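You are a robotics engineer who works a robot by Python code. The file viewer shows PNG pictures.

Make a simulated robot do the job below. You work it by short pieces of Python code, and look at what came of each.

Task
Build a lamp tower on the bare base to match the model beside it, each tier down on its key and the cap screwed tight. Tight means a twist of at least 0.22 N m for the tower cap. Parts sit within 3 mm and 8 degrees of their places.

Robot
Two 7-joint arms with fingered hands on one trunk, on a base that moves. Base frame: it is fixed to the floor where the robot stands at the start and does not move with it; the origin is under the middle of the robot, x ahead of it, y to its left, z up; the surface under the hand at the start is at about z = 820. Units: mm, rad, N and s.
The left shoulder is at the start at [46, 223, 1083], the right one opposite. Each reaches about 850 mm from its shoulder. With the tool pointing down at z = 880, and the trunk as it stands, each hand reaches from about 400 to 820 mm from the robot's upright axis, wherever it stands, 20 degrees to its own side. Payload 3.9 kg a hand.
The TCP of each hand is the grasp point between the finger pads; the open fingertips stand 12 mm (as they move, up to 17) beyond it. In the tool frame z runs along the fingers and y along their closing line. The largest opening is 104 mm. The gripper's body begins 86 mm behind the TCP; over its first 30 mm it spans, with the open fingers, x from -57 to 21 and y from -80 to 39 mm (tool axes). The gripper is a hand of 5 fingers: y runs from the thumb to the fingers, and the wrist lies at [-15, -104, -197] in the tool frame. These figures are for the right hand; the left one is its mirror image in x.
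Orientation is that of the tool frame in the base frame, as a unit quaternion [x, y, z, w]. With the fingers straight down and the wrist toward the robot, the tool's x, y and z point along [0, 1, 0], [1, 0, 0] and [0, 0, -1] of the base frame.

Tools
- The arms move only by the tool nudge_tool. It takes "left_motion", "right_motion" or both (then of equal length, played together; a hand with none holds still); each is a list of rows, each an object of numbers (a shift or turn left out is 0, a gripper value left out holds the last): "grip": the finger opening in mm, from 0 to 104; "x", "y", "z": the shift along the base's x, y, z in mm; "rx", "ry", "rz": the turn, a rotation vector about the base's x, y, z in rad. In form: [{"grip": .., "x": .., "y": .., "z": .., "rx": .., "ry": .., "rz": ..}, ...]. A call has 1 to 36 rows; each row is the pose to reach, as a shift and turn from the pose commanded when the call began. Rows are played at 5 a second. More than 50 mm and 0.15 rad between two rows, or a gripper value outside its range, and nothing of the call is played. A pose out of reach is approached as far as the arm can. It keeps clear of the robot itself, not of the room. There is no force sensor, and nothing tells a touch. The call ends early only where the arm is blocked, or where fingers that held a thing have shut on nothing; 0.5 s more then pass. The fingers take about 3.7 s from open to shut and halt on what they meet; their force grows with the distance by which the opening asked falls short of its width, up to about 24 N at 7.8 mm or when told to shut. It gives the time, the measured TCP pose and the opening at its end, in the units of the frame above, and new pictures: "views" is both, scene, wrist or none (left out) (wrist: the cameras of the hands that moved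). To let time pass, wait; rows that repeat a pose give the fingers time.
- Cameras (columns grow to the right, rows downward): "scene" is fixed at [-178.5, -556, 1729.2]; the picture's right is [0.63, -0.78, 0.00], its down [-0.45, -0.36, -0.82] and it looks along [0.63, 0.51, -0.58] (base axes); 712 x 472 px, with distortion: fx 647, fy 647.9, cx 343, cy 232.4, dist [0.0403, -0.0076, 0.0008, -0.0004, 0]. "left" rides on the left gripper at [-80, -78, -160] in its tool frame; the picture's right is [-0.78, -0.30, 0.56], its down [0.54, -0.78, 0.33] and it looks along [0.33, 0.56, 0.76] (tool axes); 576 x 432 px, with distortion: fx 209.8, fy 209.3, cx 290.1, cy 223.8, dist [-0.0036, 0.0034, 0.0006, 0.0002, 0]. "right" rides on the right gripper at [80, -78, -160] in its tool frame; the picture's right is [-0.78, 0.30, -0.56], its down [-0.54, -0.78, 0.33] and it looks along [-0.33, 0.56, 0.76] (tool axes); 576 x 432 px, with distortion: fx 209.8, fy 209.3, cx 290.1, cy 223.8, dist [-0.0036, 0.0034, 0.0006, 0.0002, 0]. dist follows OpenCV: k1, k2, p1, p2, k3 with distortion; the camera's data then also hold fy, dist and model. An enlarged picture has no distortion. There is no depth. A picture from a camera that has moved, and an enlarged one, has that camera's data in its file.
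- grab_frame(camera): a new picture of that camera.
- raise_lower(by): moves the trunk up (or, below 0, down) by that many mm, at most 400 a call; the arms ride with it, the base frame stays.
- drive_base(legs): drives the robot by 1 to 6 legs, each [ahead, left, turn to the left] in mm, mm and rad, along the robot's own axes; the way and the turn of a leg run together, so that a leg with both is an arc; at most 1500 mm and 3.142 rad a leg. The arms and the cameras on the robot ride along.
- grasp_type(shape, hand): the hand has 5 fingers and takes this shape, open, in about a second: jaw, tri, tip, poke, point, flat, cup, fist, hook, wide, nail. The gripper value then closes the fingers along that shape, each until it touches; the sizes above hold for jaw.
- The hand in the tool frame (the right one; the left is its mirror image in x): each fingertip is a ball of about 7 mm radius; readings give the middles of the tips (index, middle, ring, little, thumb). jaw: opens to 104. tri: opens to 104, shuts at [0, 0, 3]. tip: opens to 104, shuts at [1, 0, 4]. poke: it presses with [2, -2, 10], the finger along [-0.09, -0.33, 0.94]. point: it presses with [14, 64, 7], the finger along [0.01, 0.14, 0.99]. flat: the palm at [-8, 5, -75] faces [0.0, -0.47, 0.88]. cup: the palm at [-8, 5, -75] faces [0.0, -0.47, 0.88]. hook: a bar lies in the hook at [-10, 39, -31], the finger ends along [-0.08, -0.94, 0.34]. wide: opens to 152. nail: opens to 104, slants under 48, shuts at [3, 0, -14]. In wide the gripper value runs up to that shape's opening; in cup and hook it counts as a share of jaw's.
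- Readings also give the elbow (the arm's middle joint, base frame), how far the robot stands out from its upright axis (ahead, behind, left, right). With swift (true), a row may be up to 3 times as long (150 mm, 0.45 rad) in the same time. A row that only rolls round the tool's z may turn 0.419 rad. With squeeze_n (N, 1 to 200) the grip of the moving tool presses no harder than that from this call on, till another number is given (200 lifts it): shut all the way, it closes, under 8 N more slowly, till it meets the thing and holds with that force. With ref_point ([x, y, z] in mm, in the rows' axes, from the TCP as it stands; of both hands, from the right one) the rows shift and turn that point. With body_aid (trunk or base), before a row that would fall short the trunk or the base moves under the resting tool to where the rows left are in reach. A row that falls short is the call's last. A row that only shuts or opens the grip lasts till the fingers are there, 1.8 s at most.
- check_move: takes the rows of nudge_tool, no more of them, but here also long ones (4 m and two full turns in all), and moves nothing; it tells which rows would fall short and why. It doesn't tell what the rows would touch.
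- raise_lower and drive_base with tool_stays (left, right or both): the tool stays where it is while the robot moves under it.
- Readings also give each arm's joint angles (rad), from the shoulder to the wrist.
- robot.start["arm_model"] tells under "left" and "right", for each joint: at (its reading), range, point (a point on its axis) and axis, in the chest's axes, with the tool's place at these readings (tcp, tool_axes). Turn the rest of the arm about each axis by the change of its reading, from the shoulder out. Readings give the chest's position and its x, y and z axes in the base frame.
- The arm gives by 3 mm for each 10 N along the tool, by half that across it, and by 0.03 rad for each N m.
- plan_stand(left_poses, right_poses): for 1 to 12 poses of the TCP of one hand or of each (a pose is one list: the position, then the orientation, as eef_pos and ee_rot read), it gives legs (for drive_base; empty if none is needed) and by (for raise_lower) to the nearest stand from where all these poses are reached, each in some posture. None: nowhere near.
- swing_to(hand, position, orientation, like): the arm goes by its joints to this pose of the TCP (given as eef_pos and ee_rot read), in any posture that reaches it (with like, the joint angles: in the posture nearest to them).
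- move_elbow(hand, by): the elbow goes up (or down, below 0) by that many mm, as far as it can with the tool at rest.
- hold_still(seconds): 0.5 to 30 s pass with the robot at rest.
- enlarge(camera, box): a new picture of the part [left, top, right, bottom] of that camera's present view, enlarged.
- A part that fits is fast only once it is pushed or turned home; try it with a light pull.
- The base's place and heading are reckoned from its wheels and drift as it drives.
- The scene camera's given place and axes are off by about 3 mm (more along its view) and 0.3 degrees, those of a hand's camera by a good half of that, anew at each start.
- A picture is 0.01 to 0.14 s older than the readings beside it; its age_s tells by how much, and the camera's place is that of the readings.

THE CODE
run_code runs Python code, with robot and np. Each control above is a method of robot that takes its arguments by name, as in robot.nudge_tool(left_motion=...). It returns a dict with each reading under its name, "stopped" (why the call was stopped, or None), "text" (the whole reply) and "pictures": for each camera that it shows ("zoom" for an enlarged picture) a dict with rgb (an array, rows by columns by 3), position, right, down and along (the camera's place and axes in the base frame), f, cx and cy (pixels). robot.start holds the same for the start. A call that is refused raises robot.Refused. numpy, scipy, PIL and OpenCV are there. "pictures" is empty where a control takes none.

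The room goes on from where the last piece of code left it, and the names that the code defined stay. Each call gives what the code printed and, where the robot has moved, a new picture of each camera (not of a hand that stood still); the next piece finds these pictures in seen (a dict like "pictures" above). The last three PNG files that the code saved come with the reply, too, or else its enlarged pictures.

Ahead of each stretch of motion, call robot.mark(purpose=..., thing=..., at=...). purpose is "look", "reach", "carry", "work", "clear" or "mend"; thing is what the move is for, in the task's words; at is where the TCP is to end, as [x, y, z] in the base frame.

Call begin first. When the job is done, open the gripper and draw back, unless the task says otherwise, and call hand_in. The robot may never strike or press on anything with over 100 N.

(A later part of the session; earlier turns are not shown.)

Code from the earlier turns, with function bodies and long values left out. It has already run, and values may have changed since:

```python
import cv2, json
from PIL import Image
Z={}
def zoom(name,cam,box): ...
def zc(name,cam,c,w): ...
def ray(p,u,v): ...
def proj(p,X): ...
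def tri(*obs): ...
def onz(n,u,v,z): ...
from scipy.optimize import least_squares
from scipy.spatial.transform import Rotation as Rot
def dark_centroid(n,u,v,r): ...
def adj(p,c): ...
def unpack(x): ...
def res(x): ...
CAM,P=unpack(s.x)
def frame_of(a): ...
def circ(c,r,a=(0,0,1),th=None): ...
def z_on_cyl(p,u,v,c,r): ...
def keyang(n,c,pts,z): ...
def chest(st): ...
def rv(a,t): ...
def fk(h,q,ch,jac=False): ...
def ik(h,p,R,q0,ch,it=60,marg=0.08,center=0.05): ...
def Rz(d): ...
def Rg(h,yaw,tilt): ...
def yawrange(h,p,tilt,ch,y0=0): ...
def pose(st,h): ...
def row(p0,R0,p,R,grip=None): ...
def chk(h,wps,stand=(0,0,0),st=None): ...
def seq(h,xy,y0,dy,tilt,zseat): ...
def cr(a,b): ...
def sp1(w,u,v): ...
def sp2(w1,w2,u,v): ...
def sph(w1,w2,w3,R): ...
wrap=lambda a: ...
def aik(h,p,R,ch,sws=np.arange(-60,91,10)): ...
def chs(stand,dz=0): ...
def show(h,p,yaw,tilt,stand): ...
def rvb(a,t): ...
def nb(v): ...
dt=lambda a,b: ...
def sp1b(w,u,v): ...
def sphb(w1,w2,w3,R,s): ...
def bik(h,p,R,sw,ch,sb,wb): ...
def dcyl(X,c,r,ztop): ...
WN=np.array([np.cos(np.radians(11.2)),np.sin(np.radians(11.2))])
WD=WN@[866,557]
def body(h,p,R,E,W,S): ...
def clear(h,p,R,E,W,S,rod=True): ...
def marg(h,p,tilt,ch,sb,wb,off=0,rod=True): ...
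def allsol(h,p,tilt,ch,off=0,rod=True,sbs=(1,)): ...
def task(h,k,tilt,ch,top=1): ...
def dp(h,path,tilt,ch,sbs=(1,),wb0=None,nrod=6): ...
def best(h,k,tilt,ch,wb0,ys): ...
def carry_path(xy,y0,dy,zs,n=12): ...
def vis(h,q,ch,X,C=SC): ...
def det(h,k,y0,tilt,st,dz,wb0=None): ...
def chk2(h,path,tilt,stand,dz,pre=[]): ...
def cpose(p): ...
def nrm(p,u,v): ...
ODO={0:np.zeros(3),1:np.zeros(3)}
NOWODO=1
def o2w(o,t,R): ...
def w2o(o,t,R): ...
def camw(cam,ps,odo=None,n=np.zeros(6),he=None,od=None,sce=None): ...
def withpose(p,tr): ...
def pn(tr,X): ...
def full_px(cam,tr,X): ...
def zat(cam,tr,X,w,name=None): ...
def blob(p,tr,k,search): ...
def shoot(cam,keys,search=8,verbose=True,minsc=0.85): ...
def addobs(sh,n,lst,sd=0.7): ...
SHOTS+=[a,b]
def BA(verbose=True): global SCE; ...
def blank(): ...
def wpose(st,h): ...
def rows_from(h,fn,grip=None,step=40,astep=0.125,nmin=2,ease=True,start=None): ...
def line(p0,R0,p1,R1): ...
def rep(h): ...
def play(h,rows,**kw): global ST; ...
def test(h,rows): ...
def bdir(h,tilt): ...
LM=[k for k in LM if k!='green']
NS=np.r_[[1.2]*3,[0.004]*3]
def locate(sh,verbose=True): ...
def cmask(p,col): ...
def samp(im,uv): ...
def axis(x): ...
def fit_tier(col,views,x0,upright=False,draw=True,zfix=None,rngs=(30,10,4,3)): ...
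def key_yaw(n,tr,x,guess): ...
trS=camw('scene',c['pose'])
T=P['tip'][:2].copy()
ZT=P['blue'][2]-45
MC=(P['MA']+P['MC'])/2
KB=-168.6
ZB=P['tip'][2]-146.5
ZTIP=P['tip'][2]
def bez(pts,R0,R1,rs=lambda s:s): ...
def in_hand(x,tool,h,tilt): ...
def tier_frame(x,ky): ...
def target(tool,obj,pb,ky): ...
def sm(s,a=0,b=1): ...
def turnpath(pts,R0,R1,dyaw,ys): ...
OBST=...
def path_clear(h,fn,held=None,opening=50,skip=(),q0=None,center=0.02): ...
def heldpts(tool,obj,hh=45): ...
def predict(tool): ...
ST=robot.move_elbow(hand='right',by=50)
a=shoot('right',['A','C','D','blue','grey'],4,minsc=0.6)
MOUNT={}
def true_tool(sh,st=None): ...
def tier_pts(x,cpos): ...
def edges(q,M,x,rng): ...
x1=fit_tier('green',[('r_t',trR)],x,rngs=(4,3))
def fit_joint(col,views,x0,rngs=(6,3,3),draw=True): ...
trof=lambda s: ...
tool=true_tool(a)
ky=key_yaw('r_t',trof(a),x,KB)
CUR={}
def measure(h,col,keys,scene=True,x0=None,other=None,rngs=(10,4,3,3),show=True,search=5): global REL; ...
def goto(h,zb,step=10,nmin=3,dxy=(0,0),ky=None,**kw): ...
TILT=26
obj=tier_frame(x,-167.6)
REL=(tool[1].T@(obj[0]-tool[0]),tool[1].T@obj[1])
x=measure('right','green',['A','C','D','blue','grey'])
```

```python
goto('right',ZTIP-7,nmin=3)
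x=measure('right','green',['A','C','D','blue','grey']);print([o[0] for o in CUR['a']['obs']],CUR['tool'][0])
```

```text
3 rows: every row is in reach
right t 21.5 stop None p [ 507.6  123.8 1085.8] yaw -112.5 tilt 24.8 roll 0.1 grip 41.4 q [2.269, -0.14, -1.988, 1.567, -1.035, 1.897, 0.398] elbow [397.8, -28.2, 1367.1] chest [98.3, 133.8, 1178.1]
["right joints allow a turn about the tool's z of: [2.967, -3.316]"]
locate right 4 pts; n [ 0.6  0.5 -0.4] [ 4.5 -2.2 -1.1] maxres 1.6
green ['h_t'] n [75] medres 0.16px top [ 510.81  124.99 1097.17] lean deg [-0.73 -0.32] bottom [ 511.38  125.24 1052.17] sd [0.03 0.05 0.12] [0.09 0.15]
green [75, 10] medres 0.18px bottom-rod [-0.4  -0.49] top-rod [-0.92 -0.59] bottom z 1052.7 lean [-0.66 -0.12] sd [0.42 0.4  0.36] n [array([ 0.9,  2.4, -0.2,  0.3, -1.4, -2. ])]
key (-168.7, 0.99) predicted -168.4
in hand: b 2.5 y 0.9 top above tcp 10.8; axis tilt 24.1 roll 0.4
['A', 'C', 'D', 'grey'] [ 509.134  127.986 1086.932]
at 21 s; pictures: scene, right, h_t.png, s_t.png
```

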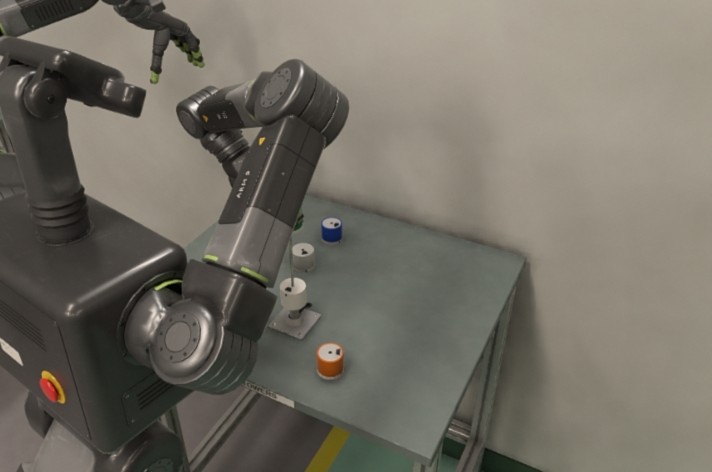

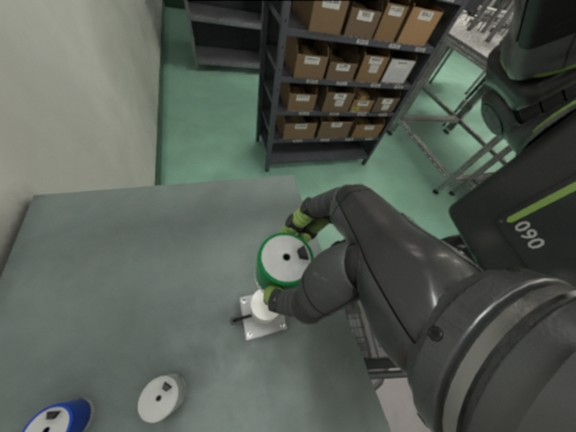

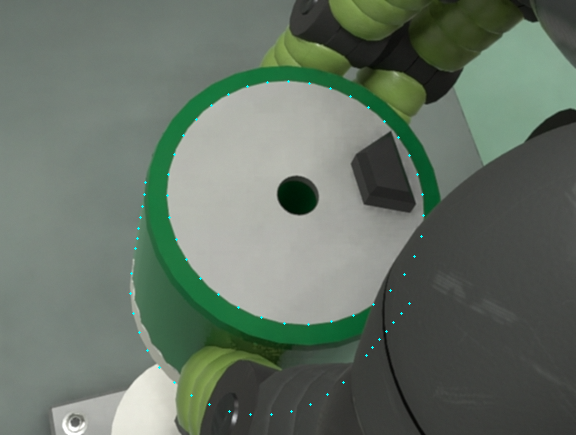

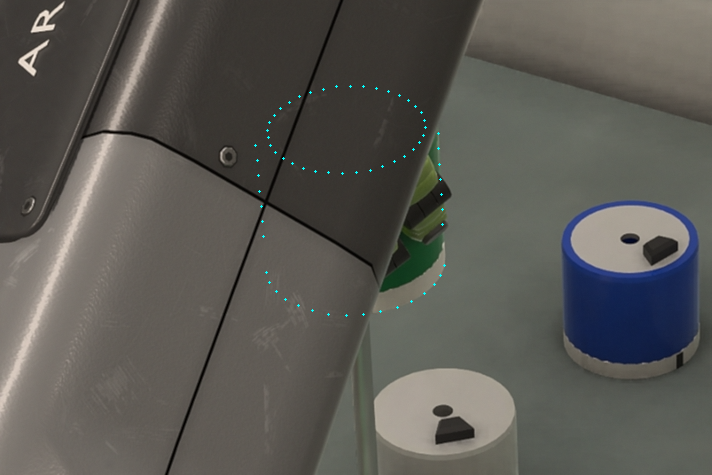

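```python
goto('right',ZTIP-50,nmin=3,step=10)
x=measure('right','green',['A','C','D','grey'],scene=False);print([o[0] for o in CUR['a']['obs']],CUR['tool'][0])
```

```text
7 rows: every row is in reach
right t 23.2 stop None p [ 508.9  125.6 1041.5] yaw -112.5 tilt 24.2 roll 0.6 grip 41.4 q [2.023, -0.103, -1.868, 1.581, -1.222, 2.012, 0.525] elbow [438.1, -33.8, 1302.8] chest [98.3, 133.5, 1178.0]
["right joints allow a turn about the tool's z of: [2.618, -3.316]"]
locate right 4 pts; n [ 0.3  0.4 -0.6] [4.7 0.1 0.2] maxres 1.6
green ['h_t'] n [72] medres 0.16px top [ 511.94  125.58 1052.35] lean deg [ 0.13 -0.07] bottom [ 511.84  125.64 1007.35] sd [0.03 0.06 0.14] [0.08 0.18]
green [72] medres 0.16px bottom-rod [-0.09 -1.12] top-rod [-0.01 -1.14] bottom z 1007.4 lean [ 0.1  -0.03] sd [0.57 0.7  0.47] n [array([ 0.2,  0.4, -0.5,  4.5, -0.1,  0.1])]
key (-168.8, 0.99) predicted -168.7
in hand: b 2.6 y 0.9 top above tcp 10.7; axis tilt 24.3 roll 0.3
['A', 'C', 'D', 'grey'] [ 509.803  127.416 1041.628]
at 23 s; pictures: scene, right, h_t.png
```

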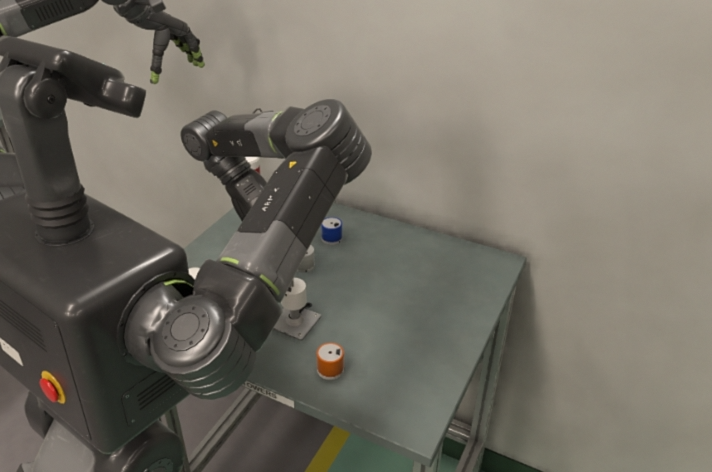

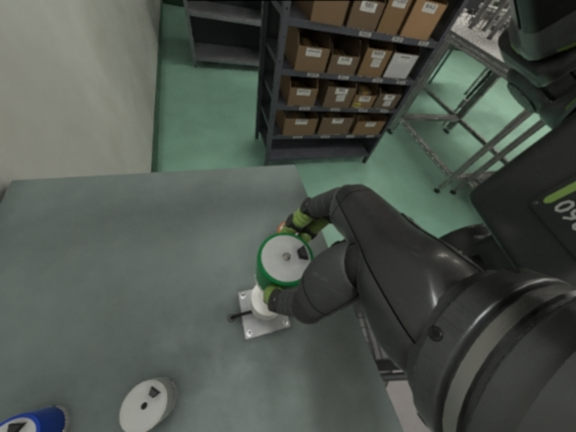

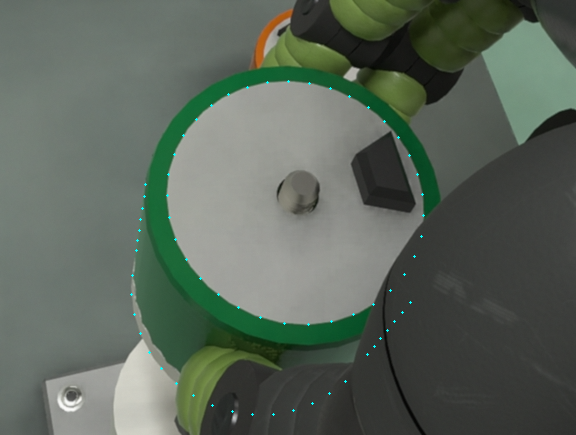

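```python
goto('right',ZB+0.3,step=14,dxy=CUR['obj'][0][:2]-T)
x=measure('right','green',['A','C','D','grey'],scene=False);print([o[0] for o in CUR['a']['obs']],CUR['tool'][0],ZB)
zat('scene',trS,np.r_[T,ZB+10],100,'s_t');
```

```text
9 rows: every row is in reach
right t 25.3 stop None p [508.2 124.8 947.2] yaw -112.1 tilt 24.4 roll 0.5 grip 41.4 q [1.744, -0.106, -1.887, 1.58, -1.45, 2.005, 0.611] elbow [460.8, -32.9, 1219.9] chest [98.4, 133.2, 1178.6]
["right joints allow a turn about the tool's z of: [2.618, -3.491]"]
locate right 3 pts; n [ 0.5  0.4 -0.4] [ 4.3 -2.5 -0.4] maxres 1.3
green ['h_t'] n [65] medres 0.26px top [511.84 126.14 959.19] lean deg [-0.45 -1.07] bottom [512.19 126.98 914.2 ] sd [0.03 0.07 0.16] [0.14 0.19]
green [65] medres 0.28px bottom-rod [0.32 0.31] top-rod [-0.01 -0.56] bottom z 914.3 lean [-0.42 -1.11] sd [0.47 0.53 0.46] n [array([ 0.5,  0.5, -0.4,  4. , -2.3, -0.4])]
key (-168.6, 0.97) predicted -168.4
in hand: b 2.7 y -0.0 top above tcp 11.8; axis tilt 24.4 roll 1.5
['C', 'D', 'grey'] [509.491 127.405 947.447] 912.2447470038546
at 25 s; pictures: scene, right, h_t.png, s_t.png
```

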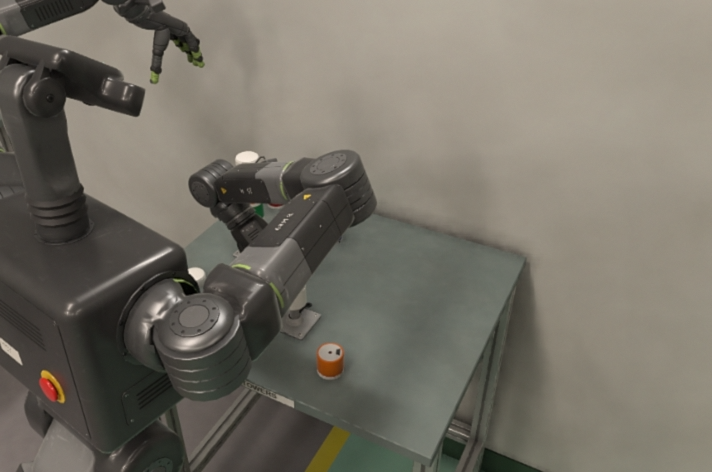

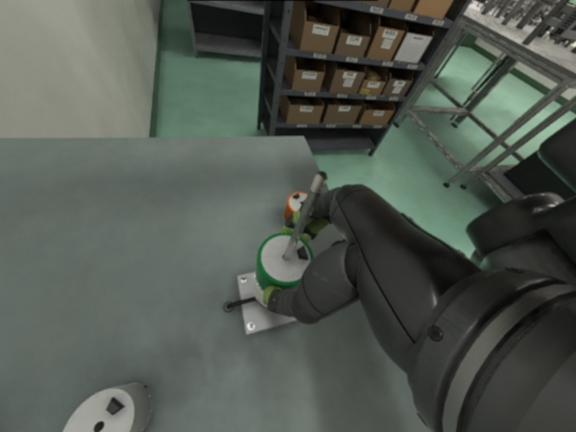

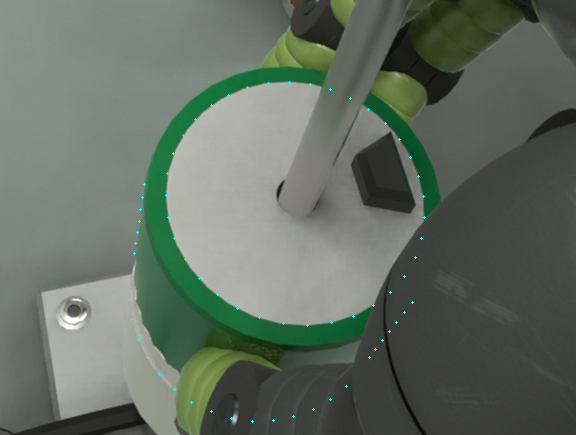

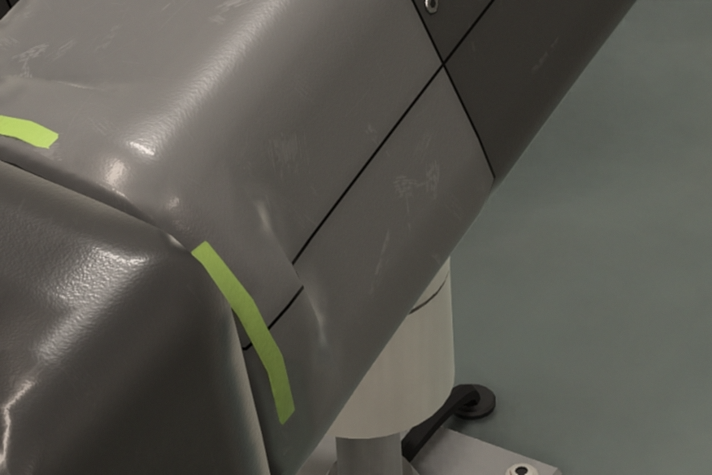

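```python
ch=o2w(ODO[1],*chest(ST))
for p,y,t in[((560,-150,1120),0,26),((600,-100,1150),20,26),((620,-90,1150),30,30),((600,-110,1130),25,45),((520,-150,1120),-40,25),((560,-200,1100),-60,25),((480,-250,1100),-60,25)]:
    R=Rg('right',y,t);tr=(np.array(p)+R@MOUNT['right'][0],R@MOUNT['right'][1])
    print(p,y,t,'cam',tr[0].round(),[full_px('right',tr,np.r_[T,z]).round() for z in(960,1060,1115)])
    for s in aik('right',p,R,ch,[-20,0,20]):
        if s['q'][5]>0: print('    ',s['sw'],s['q'].round(2),s['E'].round(),[vis('right',s['q'],ch,X) for X in(np.r_[T,1065],np.r_[T,957],np.r_[T,912],P['orange'])])
```

```text
(560, -150, 1120) 0 26 cam [ 484. -148. 1299.] [array([ 82., 270.]), array([ 18., 237.]), array([-44., 205.])]
     -20 [ 1.18  1.35 -0.7   2.02 -1.56  1.26 -2.32] [ 232. -405. 1158.] [100, 60, 45, -22]
     0 [ 2.66  1.37 -2.36  2.02 -1.37  0.95 -2.35] [ 201. -406. 1241.] [95, 44, 25, -26]
     0 [-0.48  1.77  0.78  2.02 -1.37  0.95 -2.35] [ 201. -406. 1241.] [95, 44, 25, -26]
     20 [-0.07  2.03  0.19  2.02 -1.11  0.66 -2.49] [ 184. -380. 1324.] [66, 17, -1, -37]
(600, -100, 1150) 20 26 cam [ 528. -124. 1329.] [array([133., 260.]), array([ 98., 230.]), array([ 66., 204.])]
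     -20 [ 1.57  1.12 -1.06  1.73 -1.34  1.29 -2.68] [ 308. -373. 1182.] [93, 40, 20, -48]
     0 [ 2.17  1.15 -1.85  1.73 -1.08  1.03 -2.79] [ 280. -378. 1255.] [74, 22, 2, -41]
     0 [-0.97  2.    1.29  1.73 -1.08  1.03 -2.79] [ 280. -378. 1255.] [74, 22, 2, -41]
     20 [ 2.62  1.   -2.48  1.73 -0.73  0.82 -3.  ] [ 261. -356. 1328.] [48, -2, -22, -20]
     20 [-0.53  2.14  0.66  1.73 -0.73  0.82 -3.  ] [ 261. -356. 1328.] [49, -2, -22, -20]
(620, -90, 1150) 30 30 cam [ 559. -137. 1328.] [array([153., 257.]), array([122., 227.]), array([ 95., 202.])]
     -20 [ 1.59  1.01 -1.11  1.51 -1.17  1.33 -2.93] [ 337. -354. 1184.] [86, 32, 12, -49]
     20 [ 2.41  0.94 -2.33  1.51 -0.52  0.96  2.99] [ 301. -342. 1316.] [44, -7, -27, -18]
     20 [-0.73  2.2   0.81  1.51 -0.52  0.96  2.99] [ 301. -342. 1316.] [44, -7, -27, -18]
(600, -110, 1130) 25 45 cam [ 555. -193. 1300.] [array([183., 270.]), array([149., 242.]), array([122., 220.])]
     -20 [ 1.36  1.14 -0.97  1.56 -1.    1.24 -2.91] [ 299. -377. 1152.] [100, 52, 31, -41]
     20 [ 2.41  1.06 -2.45  1.56 -0.3   0.93  2.92] [ 277. -367. 1291.] [60, 9, -11, -31]
     20 [-0.73  2.08  0.69  1.56 -0.3   0.93  2.92] [ 277. -367. 1291.] [60, 9, -11, -31]
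(520, -150, 1120) -40 25 cam [ 465.  -97. 1298.] [array([ 26., 405.]), array([-118.,  441.]), array([-372.,  514.])]
     -20 [ 1.28  1.29 -0.71  2.39 -1.96  1.73 -1.37] [ 252. -399. 1160.] [58, 60, 40, -29]
     0 [ 2.6   1.34 -2.15  2.39 -1.86  1.42 -1.26] [ 207. -404. 1248.] [58, 41, 21, -29]
     0 [-0.54  1.8   0.99  2.39 -1.86  1.42 -1.26] [ 207. -404. 1248.] [57, 41, 21, -29]
     20 [ 0.    2.06  0.31  2.39 -1.79  1.09 -1.17] [ 172. -376. 1336.] [55, 16, -3, -45]
(560, -200, 1100) -60 25 cam [ 527. -131. 1278.] [array([-127.,  771.]), array([-4106.,  5391.]), array([-15064434.,  16418304.])]
     -20 [ 1.23  1.21 -0.77  2.27 -2.19  1.9  -1.19] [ 275. -388. 1144.] [90, 60, 39, -32]
     0 [ 2.19  1.29 -1.86  2.27 -2.03  1.62 -1.02] [ 242. -397. 1233.] [90, 38, 18, -37]
     0 [-0.95  1.85  1.28  2.27 -2.03  1.62 -1.02] [ 242. -397. 1233.] [90, 38, 18, -37]
     20 [-0.3   2.05  0.5   2.27 -1.92  1.32 -0.89] [ 218. -374. 1323.] [60, 10, -9, -22]
(480, -250, 1100) -60 25 cam [ 447. -181. 1278.] [array([-331.,  756.]), array([-9256.,  7227.]), array([-36978299.,  24391649.])]
     -20 [-0.05  1.44  0.59  2.45 -2.03  1.79 -1.28] [ 163. -415. 1146.] [71, 60, 47, 3]
     0 [ 0.76  1.78 -0.38  2.45 -1.94  1.48 -1.14] [ 122. -411. 1237.] [71, 60, 43, 0]
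     20 [ 0.48  2.09 -0.26  2.45 -1.88  1.16 -1.03] [  99. -377. 1328.] [67, 37, 19, -36]
at 25 s; pictures: none, as the robot has not moved
```

```python
robot.mark(purpose='work',thing='green tier',at=(CUR['tool'][0]-[0,0,1.5]).tolist())
play('right',[{'z':-1.5}])
PARK=np.array([580,-130,1110.])
robot.mark(purpose='clear',thing='green tier',at=PARK.tolist())
p0,R0_=wpose(ST,'right')
fn=turnpath([p0,p0+[0,0,110],p0+[0,0,190],p0+[10,-30,210],PARK],R0_,Rg('right',12,26),124,lambda s:np.clip((s-0.3)/0.7,0,1)**1.3)
path_clear('right',fn,opening=76,skip=('base',))
rows=[{'grip':76}]+rows_from('right',fn,grip=76,step=40,astep=0.14);test('right',rows);blank()
```

```text
right t 25.7 stop None p [509.5 124.5 946.8] yaw -112.1 tilt 24.4 roll 0.5 grip 41.4 q [1.742, -0.108, -1.888, 1.576, -1.452, 2.004, 0.609] elbow [461.0, -33.5, 1216.0] chest [98.4, 133.0, 1178.6]
["right joints allow a turn about the tool's z of: [2.618, -3.491]"]
clear {'rod': (10, 14, 0.08)} ikerr 0.0 q end [ 2.08  1.31 -1.8   1.89 -1.26  0.99 -2.63]
22 rows: every row is in reach
at 26 s; pictures: scene, blank.png
```

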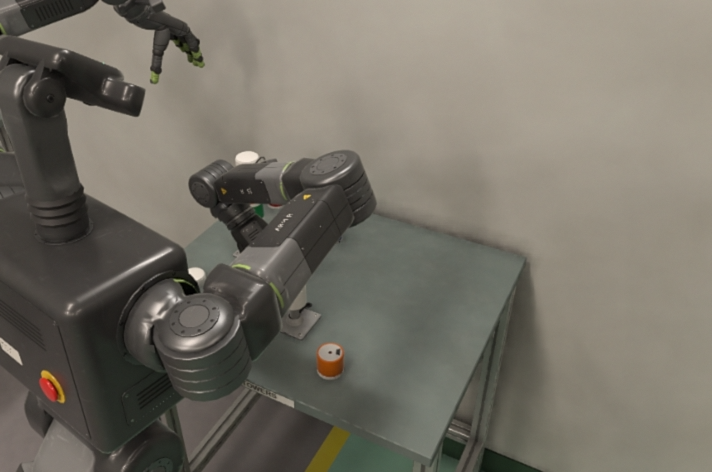

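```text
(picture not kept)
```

```python
play('right',rows)
zat('scene',trS,np.r_[T,ZB+20],90,'s_t')
RO=shoot('right',LM,6,minsc=0.65);trR=locate(RO)
zat('right',trR,np.r_[T,ZB+90],150,'r_w');print(proj(withpose(Z['r_w'],trR),P['tip']))
x=fit_tier('green',[('s_t',trS),('r_w',trR)],np.r_[T,ZB+45,0,0],rngs=(8,4,3),draw=False);print(key_yaw('s_t',trS,x,KB),key_yaw('r_w',trR,x,KB))
```

```text
right t 31.6 stop None p [ 577.5 -130.6 1110.1] yaw 12.0 tilt 26.0 roll 0.1 grip 75.7 q [2.129, 1.311, -1.845, 1.895, -1.26, 0.983, -2.62] elbow [235.8, -402.4, 1224.5] chest [97.6, 130.6, 1178.0]
["right joints allow a turn about the tool's z of: [2.967, -0.175]"]
right A:0.82(-0.1,0.7) B:0.85(-0.3,1.0) C:0.85(-0.2,1.3) D:0.22(2.7,-5.7) MA:0.93(-0.5,0.9) MB:0.86(-0.3,0.5) MC:0.95(-0.3,1.1) blue:0.95(-0.1,1.7) grey:0.98(-0.4,1.3) red:0.94(-0.4,2.0) orange:0.98(-0.2,0.8)
locate right 10 pts; n [ 1.2 -1.3  0.1] [ 0.6  2.7 -0.8] maxres 2.0
[[161.741 122.509]]
green ['s_t', 'r_w'] n [84, 78] medres 0.16px top [512.47 126.7  957.11] lean deg [-0.09 -0.14] bottom [512.54 126.81 912.11] sd [0.04 0.05 0.05] [0.08 0.08]
(-169.6, 0.9) (-169.4, 0.85)
at 32 s; pictures: scene, right, s_t.png, r_w.png
```

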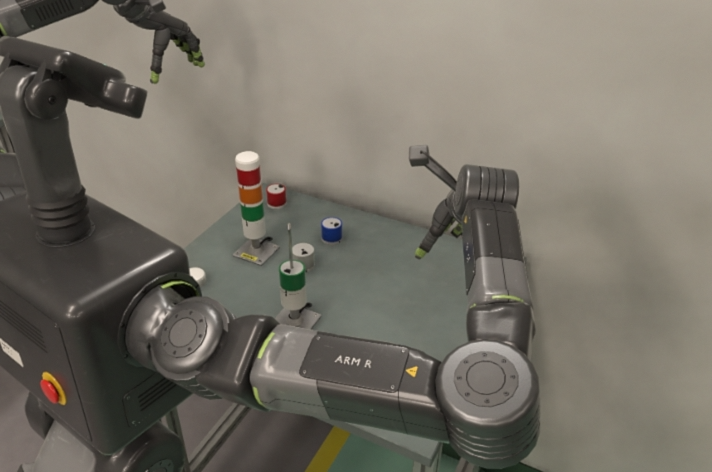

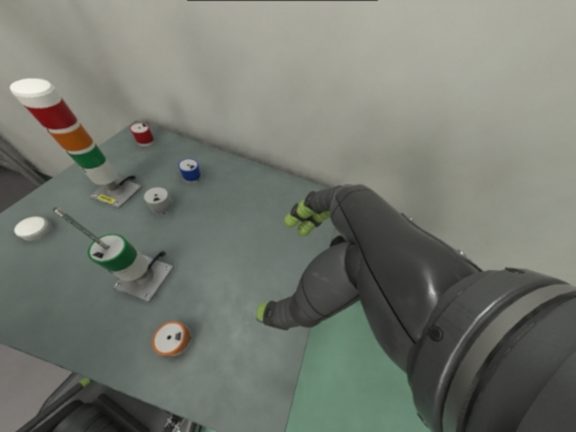

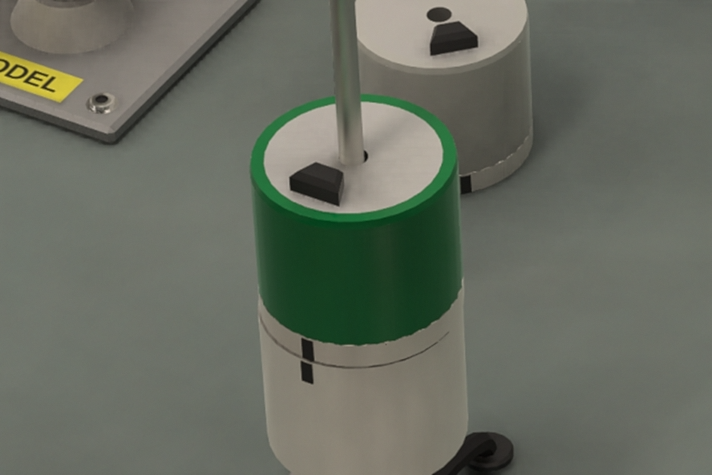

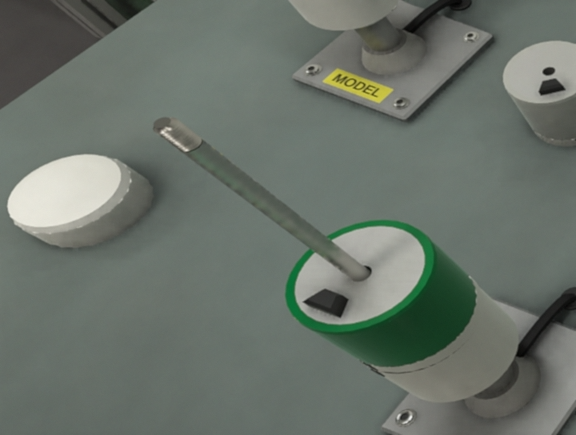

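```python
addobs(RO,'r_w',[('tip',162,124)],1.0);SHOTS.append(RO);BA(False)
def refresh():
    global T,ZT,ZB,ZTIP,MC,trS
    T=P['tip'][:2].copy(); ZT=P['blue'][2]-45; ZTIP=P['tip'][2]; ZB=ZTIP-146.6; MC=(P['MA']+P['MC'])/2; trS=camw('scene',SHOTS[0]['pose'])
refresh();OBST['base']=(T,26,ZB+50)
zat('right',trof(RO),P['orange']-[0,0,10],96,'o_t');xo=fit_tier('orange',[('o_t',trof(RO))],np.r_[P['orange'],0,0],rngs=(6,3),draw=False);KO=key_yaw('o_t',trof(RO),xo,-55);print(KO)
def swivel(h,q,ch):
    pts=fk(h,np.array(q),ch)[2];u=nb(pts[5]-pts[1]);up=nb(np.array([0,0,1.])-u*u[2]);out=np.cross(u,up)*(1 if h=='right' else -1);e=pts[3]-pts[1];return round(np.degrees(np.arctan2(e@up,e@out)))
ch=o2w(ODO[1],*chest(ST))
print([swivel('right',q+[0,0,0],ch) for q in[[1.257,0.733,-1.37,1.513],[1.18,0.703,-1.44,1.607],[2.129,1.311,-1.845,1.895]]],swivel('left',ST['left_joint angles'],ch))
def sweep(h,fn,sw,held=None,opening=50,skip=(),wb=-1,n=41,prt=True):
    ch=o2w(ODO[NOWODO],*chest(ST)); ss=np.linspace(0,1,n); PR=[fn(s) for s in ss]; p=np.array([k[0] for k in PR]);R=np.array([k[1] for k in PR]); s_=1 if h=='right' else -1;o=opening/2+7
    q,mg,E,W,S=bik(h,p,R,np.full(n,sw),ch,1,wb); B=body(h,p,R,E,W,S); out={}
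    B+=[(p+R@(np.array(X)*[s_,1,1]),r) for X,r in[((9,o,4),10),((-9,o,4),10),((0,-o,3),11),((0,o+12,-25),20),((0,-o-8,-25),13),((-35,8,-35),24)]]
    if held is not None: B+=[(p+R@X,0) for X in held]
    for i,(X,r) in enumerate(B):
        for k,d in [(k,dcyl(X,*v)-r) for k,v in OBST.items() if k not in skip]+[('wall',WD-X[:,:2]@WN-r)]:
            out[k]=min(out.get(k,(1e9,)),(round(float(d.min())),i,round(float(ss[d.argmin()]),2)))
    if prt: print('  sw',sw,'mg %.2f@%.2f'%(mg.min(),ss[mg.argmin()]),'jump %.1f'%np.abs(np.diff(q,axis=0)).max(),{k:v for k,v in out.items() if v[0]<70},q[0].round(2),q[-1].round(2))
    return q
def carry_fn(p0,R0,pt,Rt,dy,y0=0.05):
    return turnpath([p0,p0+[0,0,130],np.r_[p0[:2],pt[2]+25],np.r_[(p0[:2]+pt[:2])/2,pt[2]+35],pt],R0,Rt,dy,lambda s:sm(s,y0,1.0))
for tilt in(18,26):
  for y in(-15,0,15,30):
    print(tilt,y)
    fn=carry_fn(np.r_[xo[:2],ZT+35],Rg('left',y,tilt),np.r_[T,ZTIP+46],Rg('left',y-113,tilt),-113,0.15)
    for sw in(-10,10): sweep('left',fn,sw,skip=('orange',))
    sweep('left',line(*fn(1),np.r_[T,ZB+80],fn(1)[1]),-10,skip=('orange','base'))
blank()
```

```text
cost 42.2 140 max 2.9 odo [array([3.699, 1.793, 2.819])] tip [ 511.775  126.677 1058.932] [1.345 1.284 1.192]
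orange ['o_t'] n [113] medres 0.13px top [459.08 -11.33 861.96] lean deg [ 0.11 -0.34] bottom [459.   -11.06 816.96] sd [0.04 0.09 0.28] [0.11 0.08]
(-54.6, 0.92)
[-8, -7, -3] 13
18 -15
  sw -10 mg 0.20@1.00 jump 0.1 {'rod': (39, 18, 1.0), 'base': (34, 14, 0.05)} [ 1.24  0.14 -1.73  1.96  0.48 -1.29  1.8 ] [ 1.69  0.18 -1.33  1.18  2.28 -1.81 -0.94]
  sw 10 mg 0.31@0.90 jump 0.2 {'rod': (39, 18, 1.0), 'base': (34, 14, 0.05)} [ 1.51  0.06 -1.97  1.96  0.56 -1.14  2.08] [ 1.88  0.19 -1.66  1.18  2.54 -1.67 -1.09]
  sw -10 mg 0.20@0.00 jump 0.0 {'model': (65, 3, 1.0), 'rod': (4, 14, 1.0)} [ 1.69  0.18 -1.33  1.18  2.28 -1.81 -0.94] [ 1.5   0.21 -1.41  1.25  2.14 -1.68 -1.04]
18 0
  sw -10 mg 0.36@0.20 jump 0.1 {'rod': (39, 18, 1.0), 'base': (36, 14, 0.05)} [ 1.25  0.04 -1.76  1.94  0.45 -1.51  2.07] [ 1.68  0.28 -1.33  1.32  2.26 -1.63 -0.72]
  sw 10 mg 0.33@0.98 jump 0.2 {'rod': (39, 18, 1.0), 'base': (36, 14, 0.05)} [ 1.51 -0.04 -1.97  1.94  0.6  -1.36  2.33] [ 1.89  0.3  -1.67  1.32  2.53 -1.48 -0.88]
  sw -10 mg 0.38@0.00 jump 0.0 {'model': (60, 4, 1.0), 'rod': (4, 14, 1.0)} [ 1.68  0.28 -1.33  1.32  2.26 -1.63 -0.72] [ 1.49  0.32 -1.4   1.38  2.12 -1.5  -0.82]
18 15
  sw -10 mg 0.16@0.20 jump 0.1 {'rod': (39, 18, 1.0), 'base': (34, 15, 0.12)} [ 1.25 -0.06 -1.78  1.88  0.49 -1.71  2.32] [ 1.67  0.39 -1.32  1.46  2.2  -1.46 -0.48]
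  sw 10 mg 0.26@0.00 jump 0.2 {'rod': (39, 18, 1.0), 'base': (34, 15, 0.12)} [ 1.51 -0.14 -1.97  1.88  0.7  -1.54  2.56] [ 1.92  0.4  -1.68  1.46  2.49 -1.29 -0.65]
  sw -10 mg 0.55@0.00 jump 0.0 {'model': (62, 5, 1.0), 'rod': (4, 14, 1.0)} [ 1.67  0.39 -1.32  1.46  2.2  -1.46 -0.48] [ 1.48  0.42 -1.39  1.52  2.06 -1.33 -0.57]
18 30
  sw -10 mg -0.01@0.23 jump 0.1 {'rod': (39, 18, 1.0), 'base': (30, 15, 0.12)} [ 1.25 -0.17 -1.78  1.79  0.58 -1.86  2.54] [ 1.67  0.48 -1.31  1.61  2.09 -1.31 -0.21]
  sw 10 mg 0.16@0.00 jump 0.2 {'rod': (39, 18, 1.0), 'base': (30, 15, 0.12)} [ 1.51 -0.25 -1.96  1.79  0.83 -1.68  2.76] [ 1.94  0.5  -1.69  1.61  2.39 -1.1  -0.38]
  sw -10 mg 0.70@0.00 jump 0.0 {'rod': (4, 14, 1.0)} [ 1.67  0.48 -1.31  1.61  2.09 -1.31 -0.21] [ 1.46  0.51 -1.38  1.67  1.94 -1.17 -0.29]
26 -15
  sw -10 mg 0.08@1.00 jump 0.1 {'rod': (38, 18, 1.0), 'base': (23, 14, 0.05)} [ 1.22  0.22 -1.74  1.98  0.42 -1.14  1.87] [ 1.68  0.1  -1.34  1.04  2.31 -1.92 -0.91]
  sw 10 mg 0.20@1.00 jump 0.2 {'rod': (38, 18, 1.0), 'base': (23, 14, 0.05)} [ 1.49  0.13 -1.99  1.98  0.44 -1.01  2.19] [ 1.84  0.11 -1.67  1.04  2.57 -1.81 -1.05]
  sw -10 mg 0.08@0.00 jump 0.0 {'model': (62, 3, 1.0), 'rod': (12, 14, 1.0)} [ 1.68  0.1  -1.34  1.04  2.31 -1.92 -0.91] [ 1.5   0.13 -1.42  1.1   2.18 -1.79 -1.02]
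26 0
  sw -10 mg 0.28@1.00 jump 0.1 {'rod': (38, 18, 1.0), 'base': (26, 14, 0.05)} [ 1.22  0.12 -1.78  1.99  0.35 -1.39  2.16] [ 1.67  0.22 -1.34  1.19  2.32 -1.73 -0.7 ]
  sw 10 mg 0.27@0.93 jump 0.2 {'rod': (38, 18, 1.0), 'base': (26, 14, 0.05)} [ 1.49  0.03 -2.01  1.99  0.46 -1.27  2.45] [ 1.86  0.23 -1.68  1.19  2.59 -1.6  -0.85]
  sw -10 mg 0.28@0.00 jump 0.0 {'model': (51, 4, 1.0), 'rod': (12, 14, 1.0)} [ 1.67  0.22 -1.34  1.19  2.32 -1.73 -0.7 ] [ 1.48  0.25 -1.41  1.24  2.19 -1.61 -0.81]
26 15
  sw -10 mg 0.24@0.20 jump 0.2 {'rod': (38, 18, 1.0), 'base': (29, 15, 0.12)} [ 1.23  0.   -1.81  1.95  0.37 -1.63  2.41] [ 1.66  0.34 -1.33  1.35  2.28 -1.54 -0.48]
  sw 10 mg 0.29@0.98 jump 0.2 {'rod': (38, 18, 1.0), 'base': (29, 15, 0.12)} [ 1.49 -0.09 -2.01  1.95  0.55 -1.5   2.68] [ 1.88  0.35 -1.69  1.35  2.57 -1.39 -0.65]
  sw -10 mg 0.47@0.00 jump 0.0 {'model': (48, 5, 1.0), 'rod': (12, 14, 1.0)} [ 1.66  0.34 -1.33  1.35  2.28 -1.54 -0.48] [ 1.47  0.37 -1.4   1.4   2.15 -1.41 -0.58]
26 30
  sw -10 mg 0.04@0.20 jump 0.1 {'rod': (38, 18, 1.0), 'base': (26, 15, 0.12)} [ 1.23 -0.12 -1.82  1.86  0.45 -1.82  2.64] [ 1.65  0.46 -1.32  1.52  2.2  -1.35 -0.23]
  sw 10 mg 0.11@0.00 jump 0.2 {'rod': (38, 18, 1.0), 'base': (26, 15, 0.12)} [ 1.49 -0.21 -2.    1.86  0.69 -1.67  2.89] [ 1.91  0.47 -1.7   1.52  2.5  -1.18 -0.41]
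  sw -10 mg 0.65@0.00 jump 0.0 {'model': (53, 5, 1.0), 'rod': (12, 14, 1.0)} [ 1.65  0.46 -1.32  1.52  2.2  -1.35 -0.23] [ 1.45  0.48 -1.39  1.56  2.06 -1.23 -0.33]
at 32 s; pictures: o_t.png, blank.png
```

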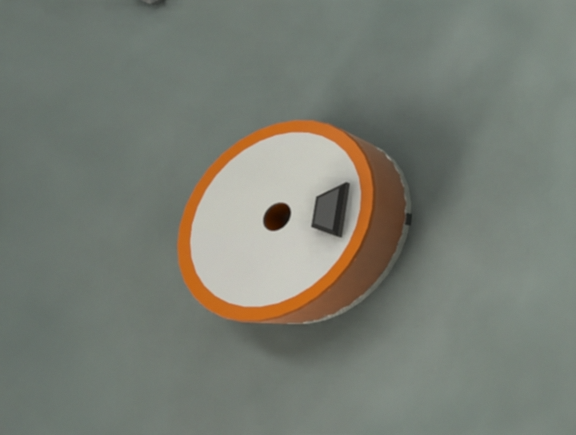

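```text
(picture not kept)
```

```python
from scipy.interpolate import CubicSpline, PchipInterpolator
def spline(pts,R0,R1,dy,ys=lambda s:s):
    pts=np.array(pts,float); u=np.r_[0,np.cumsum(np.linalg.norm(np.diff(pts,axis=0),axis=1))]; cs=CubicSpline(u/u[-1],pts,bc_type='natural'); w=Rot.from_matrix((Rz(dy)@R0).T@R1).as_rotvec()
    return lambda s:(cs(s),Rz(dy*ys(s))@R0@Rot.from_rotvec(w*ys(s)).as_matrix())
TILT=20;Rgr=Rg('left',0,TILT); pg=np.r_[xo[:2],ZT+35]-Rgr@bdir('left',TILT)*1.6
p0,R0_=wpose(ST,'left');print(p0)
CANDS={}
for name,via in dict(direct=[(480,300,1170),(420,70,1080)],v1=[(460,460,1130),(410,200,1100),(425,10,1010)],v2=[(470,490,1090),(400,250,1060),(420,20,990)],v3=[(440,430,1080),(395,200,1030),(415,10,970)]).items():
    fn=spline([p0]+via+[pg+[0,0,45]],R0_,Rgr,0); rows=rows_from('left',fn,grip=74,step=45); CANDS[name]=(fn,rows)
    print(name,end=' ');test('left',rows); sweep('left',fn,-7,opening=80)
blank()
```

```text
[ 611.904  520.4   1219.9  ]
direct 18 rows: left hand would fall short: row 10, 11, 12, 13, 14, 15, 16, 17, 18 (row 10: joint 2 at its end (1 is at the shoulder); short by 9.0 mm and 0.0 rad; another posture of the arm reaches the last pose; with body_aid the robot looks for a place from which the rows are in reach)
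  sw -7 mg 0.08@0.65 jump 0.1 {'rod': (36, 15, 0.8), 'base': (34, 14, 1.0), 'orange': (22, 18, 1.0)} [ 2.34  1.11 -1.79  1.55  1.61 -1.43  0.44] [ 1.35  0.06 -1.71  2.02  0.55 -1.53  2.11]
v1 20 rows: left hand would fall short: row 8, 9, 10, 11, 12, 13, 14, 15, 16, 17, 18, 19, 20 (row 8: joint 4 at its end (1 is at the shoulder); short by 41.0 mm and 0.017 rad; another posture of the arm reaches the last pose; with body_aid the robot looks for a place from which the rows are in reach)
  sw -7 mg -1.92@0.33 jump 6.1 {'rod': (40, 20, 0.7), 'base': (34, 14, 1.0), 'orange': (22, 18, 1.0)} [ 2.34  1.11 -1.79  1.55  1.61 -1.43  0.44] [ 1.35  0.06 -1.71  2.02  0.55 -1.53  2.11]
v2 20 rows: left hand would fall short: row 8, 9, 10, 11, 12, 13, 14, 15, 16, 17, 18, 19, 20 (row 8: joint 4 at its end (1 is at the shoulder); short by 45.0 mm and 0.017 rad; another posture of the arm reaches the last pose; with body_aid the robot looks for a place from which the rows are in reach)
  sw -7 mg -1.91@0.18 jump 6.0 {'rod': (32, 15, 0.78), 'base': (34, 14, 1.0), 'orange': (22, 18, 1.0)} [ 2.34  1.11 -1.79  1.55  1.61 -1.43  0.44] [ 1.35  0.06 -1.71  2.02  0.55 -1.53  2.11]
v3 20 rows: left hand would fall short: row 7, 8, 9, 10, 11, 12, 13, 14, 15, 16, 17, 18, 19, 20 (row 7: joint 4 at its end (1 is at the shoulder); short by 9.0 mm and 0.0 rad; another posture of the arm reaches the last pose; with body_aid the robot looks for a place from which the rows are in reach)
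  sw -7 mg -1.86@0.23 jump 6.1 {'rod': (34, 15, 0.75), 'base': (34, 14, 1.0), 'orange': (22, 18, 1.0)} [ 2.34  1.11 -1.79  1.55  1.61 -1.43  0.44] [ 1.35  0.06 -1.71  2.02  0.55 -1.53  2.11]
at 32 s; pictures: scene, blank.png
```

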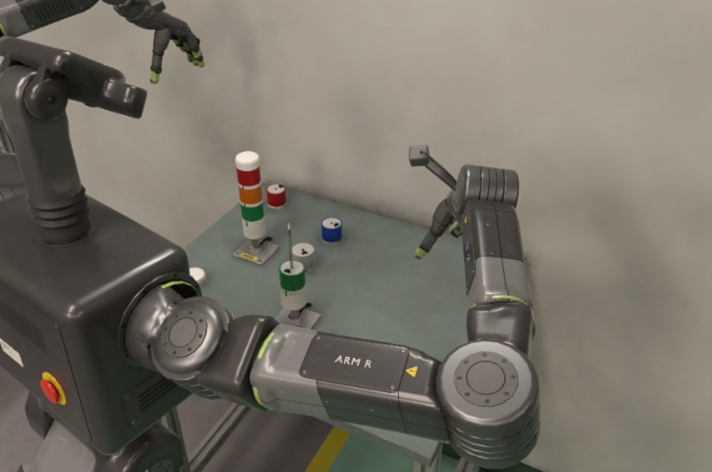

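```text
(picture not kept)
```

```python
q0=np.array(ST['left_joint angles'])
for tp,tl in[((480,300,1170),10),((450,200,1150),12),((440,60,1140),18),((520,450,1160),5)]:
  for s in aik('left',tp,Rg('left',0,tl),ch,[-50,-30,-10]):
    if s['q'][5]<0 and s['q'][1]<1.57:
        F=[fk('left',q0+(s['q']-q0)*t,ch) for t in np.linspace(0,1,21)];X=np.array([f[0] for f in F]);d=nb(X[-1]-X[0]);dev=np.linalg.norm((X-X[0])-np.outer(np.clip((X-X[0])@d,0,np.linalg.norm(X[-1]-X[0])),d),axis=1)
        print(tp,s['sw'],s['q'].round(2),'dev',dev.max().round(),'len',np.linalg.norm(np.diff(X,axis=0),axis=1).sum().round(),X[[5,10,15]].round().tolist(),'elbow',s['E'].round())
```

```text
(480, 300, 1170) -30 [ 1.53  0.82 -0.7   2.27  1.43 -1.94  1.31] dev 143.0 len 465.0 [[520.0, 592.0, 1184.0], [497.0, 539.0, 1129.0], [502.0, 417.0, 1130.0]] elbow [ 365.  588. 1176.]
(480, 300, 1170) -10 [ 1.94  1.   -1.2   2.27  1.56 -1.61  1.33] dev 130.0 len 454.0 [[525.0, 595.0, 1195.0], [510.0, 534.0, 1146.0], [512.0, 402.0, 1150.0]] elbow [ 311.  622. 1247.]
(450, 200, 1150) -10 [ 1.78  0.62 -1.05  2.34  1.43 -1.82  1.71] dev 137.0 len 566.0 [[523.0, 588.0, 1165.0], [517.0, 488.0, 1109.0], [507.0, 318.0, 1127.0]] elbow [ 404.  534. 1235.]
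(440, 60, 1140) -10 [ 1.71  0.15 -1.11  2.17  1.19 -1.9   1.94] dev 170.0 len 792.0 [[529.0, 607.0, 1127.0], [553.0, 459.0, 1053.0], [543.0, 223.0, 1102.0]] elbow [ 460.  392. 1219.]
(520, 450, 1160) -30 [ 1.38  1.21 -0.64  2.08  1.43 -1.73  0.76] dev 143.0 len 348.0 [[532.0, 605.0, 1208.0], [498.0, 605.0, 1162.0], [507.0, 540.0, 1139.0]] elbow [ 258.  658. 1165.]
(520, 450, 1160) -10 [ 2.32  1.33 -1.74  2.08  1.59 -1.42  0.78] dev 166.0 len 404.0 [[520.0, 632.0, 1211.0], [497.0, 616.0, 1151.0], [519.0, 522.0, 1135.0]] elbow [ 207.  668. 1238.]
at 32 s; pictures: none, as the robot has not moved
```

```python
robot.mark(purpose='reach',thing='orange tier',at=pg.tolist())
ST=robot.grasp_type(shape='tri',hand='left')
pp,RR=w2o(ODO[1],[480,300,1170],Rg('left',0,8))
ST=robot.swing_to(hand='left',position=pp.tolist(),orientation=Rot.from_matrix(RR).as_quat().tolist(),like=[1.94,1.0,-1.2,2.27,1.56,-1.61,1.33]);rep('left')
p0,R0_=wpose(ST,'left')
fn=spline([p0,(425,70,1085),pg+[0,0,45]],R0_,Rgr,0); rows=rows_from('left',fn,grip=74,step=42); sweep('left',fn,-7,opening=90)
if ST['stopped'] is None and ST['left_joint angles'][1]<1.5 and test('left',rows):
    play('left',rows,squeeze_n=12);print(ST['left_fingertips'])
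    a=shoot('left',LM,7,minsc=0.65);trL=locate(a)
blank()
```

```text
left t 37.8 stop None p [ 479.6  299.8 1168.3] yaw -0.3 tilt 7.9 roll -0.3 grip 101.8 q [1.915, 0.965, -1.162, 2.269, 1.543, -1.674, 1.332] elbow [319.9, 613.5, 1244.8] chest [96.8, 129.3, 1178.3]
  sw -7 mg 0.11@0.48 jump 0.0 {'rod': (36, 15, 0.7), 'base': (34, 14, 1.0), 'orange': (26, 18, 1.0)} [ 2.01  0.99 -1.28  2.27  1.56 -1.6   1.32] [ 1.35  0.06 -1.71  2.02  0.55 -1.53  2.11]
13 rows: every row is in reach
left t 41.0 stop None p [458.8  -9.6 895.4] yaw 0.1 tilt 19.8 roll 0.3 grip 74.0 q [1.545, 0.012, -1.859, 2.026, 0.646, -1.424, 2.292] elbow [462.1, 342.7, 1149.2] chest [97.6, 128.8, 1177.6]
["left joints allow a turn about the tool's z of: [4.712, -1.222]"]
[[-8.5, 44.2, 3.9], [8.6, 44.7, 4.3], [24.7, -7.3, -55.2], [35.3, -8.5, -62.3], [0.2, -45.0, 3.5]]
left A:0.52(3.3,6.7) B:0.43(6.9,6.6) C:0.50(-8.1,5.1) D:0.13(-1.2,5.7) MA:0.38(-8.2,6.7) MB:0.57(7.3,-1.4) MC:0.51(8.2,-5.7) blue:0.97(3.7,2.9) grey:0.53(2.6,3.2) red:0.93(2.4,3.6) orange:0.96(2.2,0.1)
locate left 3 pts; n [-1.3 -0.2 -0.6] [ 1.9  3.3 -3.3] maxres 0.3
at 41 s; pictures: scene, left, blank.png
```

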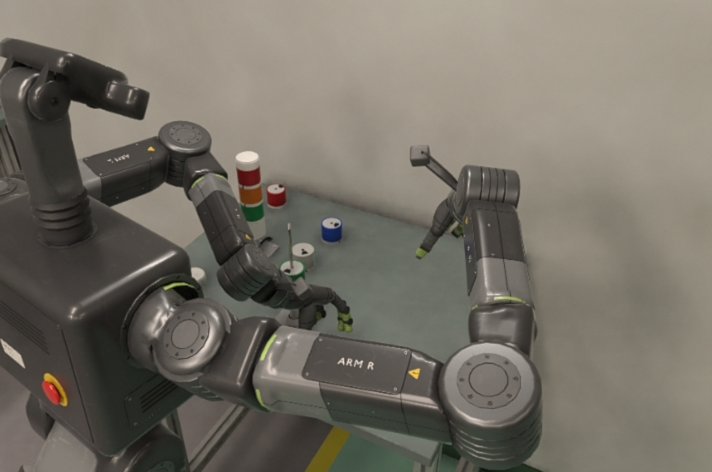

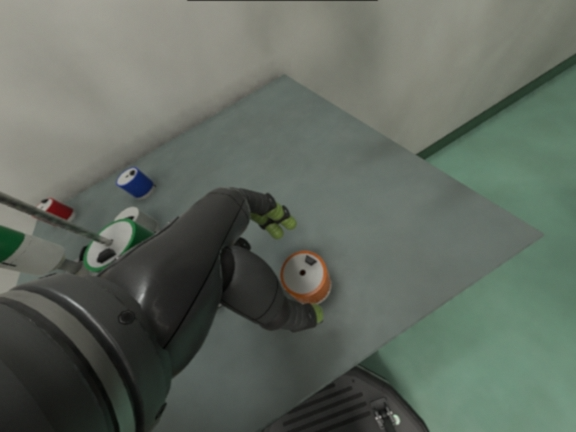

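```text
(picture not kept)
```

```python
tool=true_tool(a);print(tool[0],pg)
rows=rows_from('left',line(*tool,pg,Rgr),step=18)+[];last=dict(rows[-1]);rows+=[dict(last,grip=30)]
if test('left',rows): play('left',rows);print(ST['left_fingertips'])
def grabbed(h,col,keys,x0,kg):
    global REL
    a=shoot(h,keys,6,minsc=0.7,verbose=False);tr=locate(a);zat(h,tr,x0[:3]-[0,0,10],110,'h_t')
    x=fit_tier(col,[('h_t',tr)],x0,rngs=(14,6,3,3));tool=true_tool(a);in_hand(x,tool,h,TILT);k=key_yaw('h_t',tr,x,kg);print('key',k)
    obj=tier_frame(x,k[0] if k[1]>0.75 else kg); REL=(tool[1].T@(obj[0]-tool[0]),tool[1].T@obj[1]);CUR.update(a=a,x=x,tool=tool,obj=obj)
grabbed('left','orange',['blue','red'],xo,-55)
```

```text
[455.935 -11.333 897.036] [459.083  -9.728 851.976]
6 rows: every row is in reach
left t 43.9 stop None p [463.5  -7.3 853.5] yaw 0.6 tilt 20.0 roll -0.1 grip 41.9 q [1.464, 0.01, -1.939, 1.962, 0.55, -1.368, 2.314] elbow [457.3, 341.6, 1122.8] chest [97.9, 127.8, 1177.5]
["left joints allow a turn about the tool's z of: [5.411, -1.396]"]
[[-8.5, 27.3, 3.5], [9.2, 26.1, 4.7], [25.9, -7.2, -61.0], [36.0, -7.1, -66.2], [-0.2, -31.6, 2.3]]
locate left 2 pts; n [ 0.  -1.  -0.3] [-0.   0.8 -1.8] maxres 0.2
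orange ['h_t'] n [66] medres 0.14px top [462.37 -10.34 862.53] lean deg [0.18 0.6 ] bottom [462.23 -10.81 817.53] sd [0.07 0.02 0.15] [0.08 0.1 ]
in hand: b 1.1 y 0.4 top above tcp 9.6; axis tilt 19.5 roll -0.0
key (-54.9, 0.94)
at 44 s; pictures: scene, left, h_t.png
```

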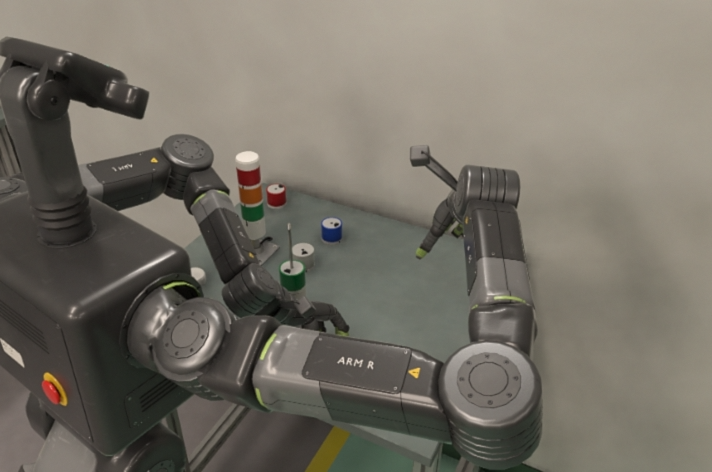

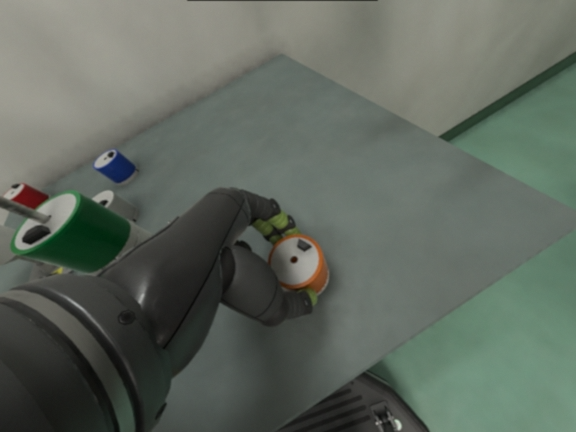

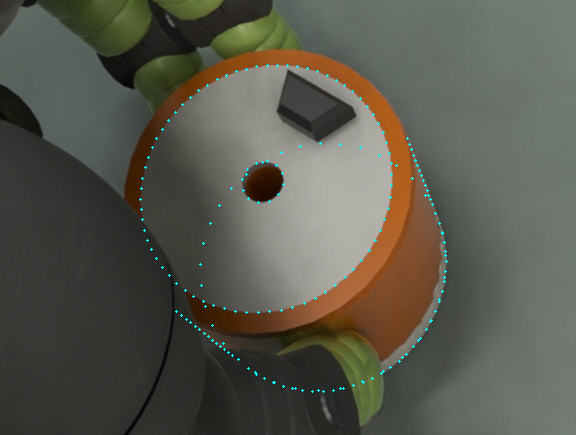

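```python
KB=-169.0
tool,obj=CUR['tool'],CUR['obj'];pt,Rt=target(tool,obj,np.r_[T,ZTIP+10],KB)
fn=carry_fn(*tool,pt,Rt,-114,0.12)
for sw in(-8,8): sweep('left',fn,sw,heldpts(tool,obj),skip=('orange',))
rows=rows_from('left',fn,step=35)
robot.mark(purpose='carry',thing='orange tier',at=[pt[0],pt[1],ZB+80])
LM=[k for k in LM if k!='orange'];OBST.pop('orange')
def observer():
    s=shoot('right',[k for k in LM if k!='D'],4,minsc=0.75,verbose=False);locate(s);return s
if test('left',rows) and play('left',rows):
    RO=observer();x=measure('left','orange',['A','C','D','grey'],other=RO,search=7)
```

```text
sw -8 mg 0.36@1.00 jump 0.1 {'rod': (13, 35, 1.0), 'base': (30, 14, 0.05)} [ 1.27  0.07 -1.78  1.96  0.45 -1.47  2.12] [ 1.7   0.28 -1.36  1.29  2.3  -1.64 -0.75]
  sw 8 mg 0.34@0.95 jump 0.2 {'rod': (13, 35, 1.0), 'base': (30, 14, 0.05)} [ 1.49  0.01 -1.96  1.96  0.56 -1.35  2.34] [ 1.87  0.29 -1.64  1.29  2.52 -1.53 -0.87]
21 rows: every row is in reach
left t 48.6 stop None p [ 514.   127.5 1105.7] yaw -113.9 tilt 19.6 roll 0.4 grip 41.9 q [1.628, 0.257, -1.232, 1.286, 2.21, -1.709, -0.695] elbow [455.4, 424.0, 1190.6] chest [98.8, 129.3, 1176.2]
["left joints allow a turn about the tool's z of: [0.698, -3.316]"]
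locate right 9 pts; n [-0.9 -0.2  1.4] [2.1 3.7 1. ] maxres 1.3
locate left 2 pts; n [-0.9  0.  -0.8] [0.7 4.4 0.8] maxres 0.7
orange ['h_t'] n [87] medres 0.15px top [ 512.77  130.47 1114.53] lean deg [1.17 0.17] bottom [ 511.85  130.34 1069.53] sd [0.02 0.04 0.09] [0.09 0.05]
orange [86, 89, 27] medres 0.24px bottom-rod [0.46 5.55] top-rod [1.15 5.89] bottom z 1070.3 lean [0.88 0.42] sd [0.28 0.3  0.26] n [array([-0.8,  3.2, -0.7, -5.7,  4.3,  1.6]), array([-0.2, -0.9,  1.3,  3.2,  5. ,  1.4])]
key (-169.0, 0.93) predicted -169.2
in hand: b 1.0 y 0.2 top above tcp 9.8; axis tilt 19.1 roll 0.0
at 49 s; pictures: scene, left, h_t.png, s_t.png, o_t.png
```

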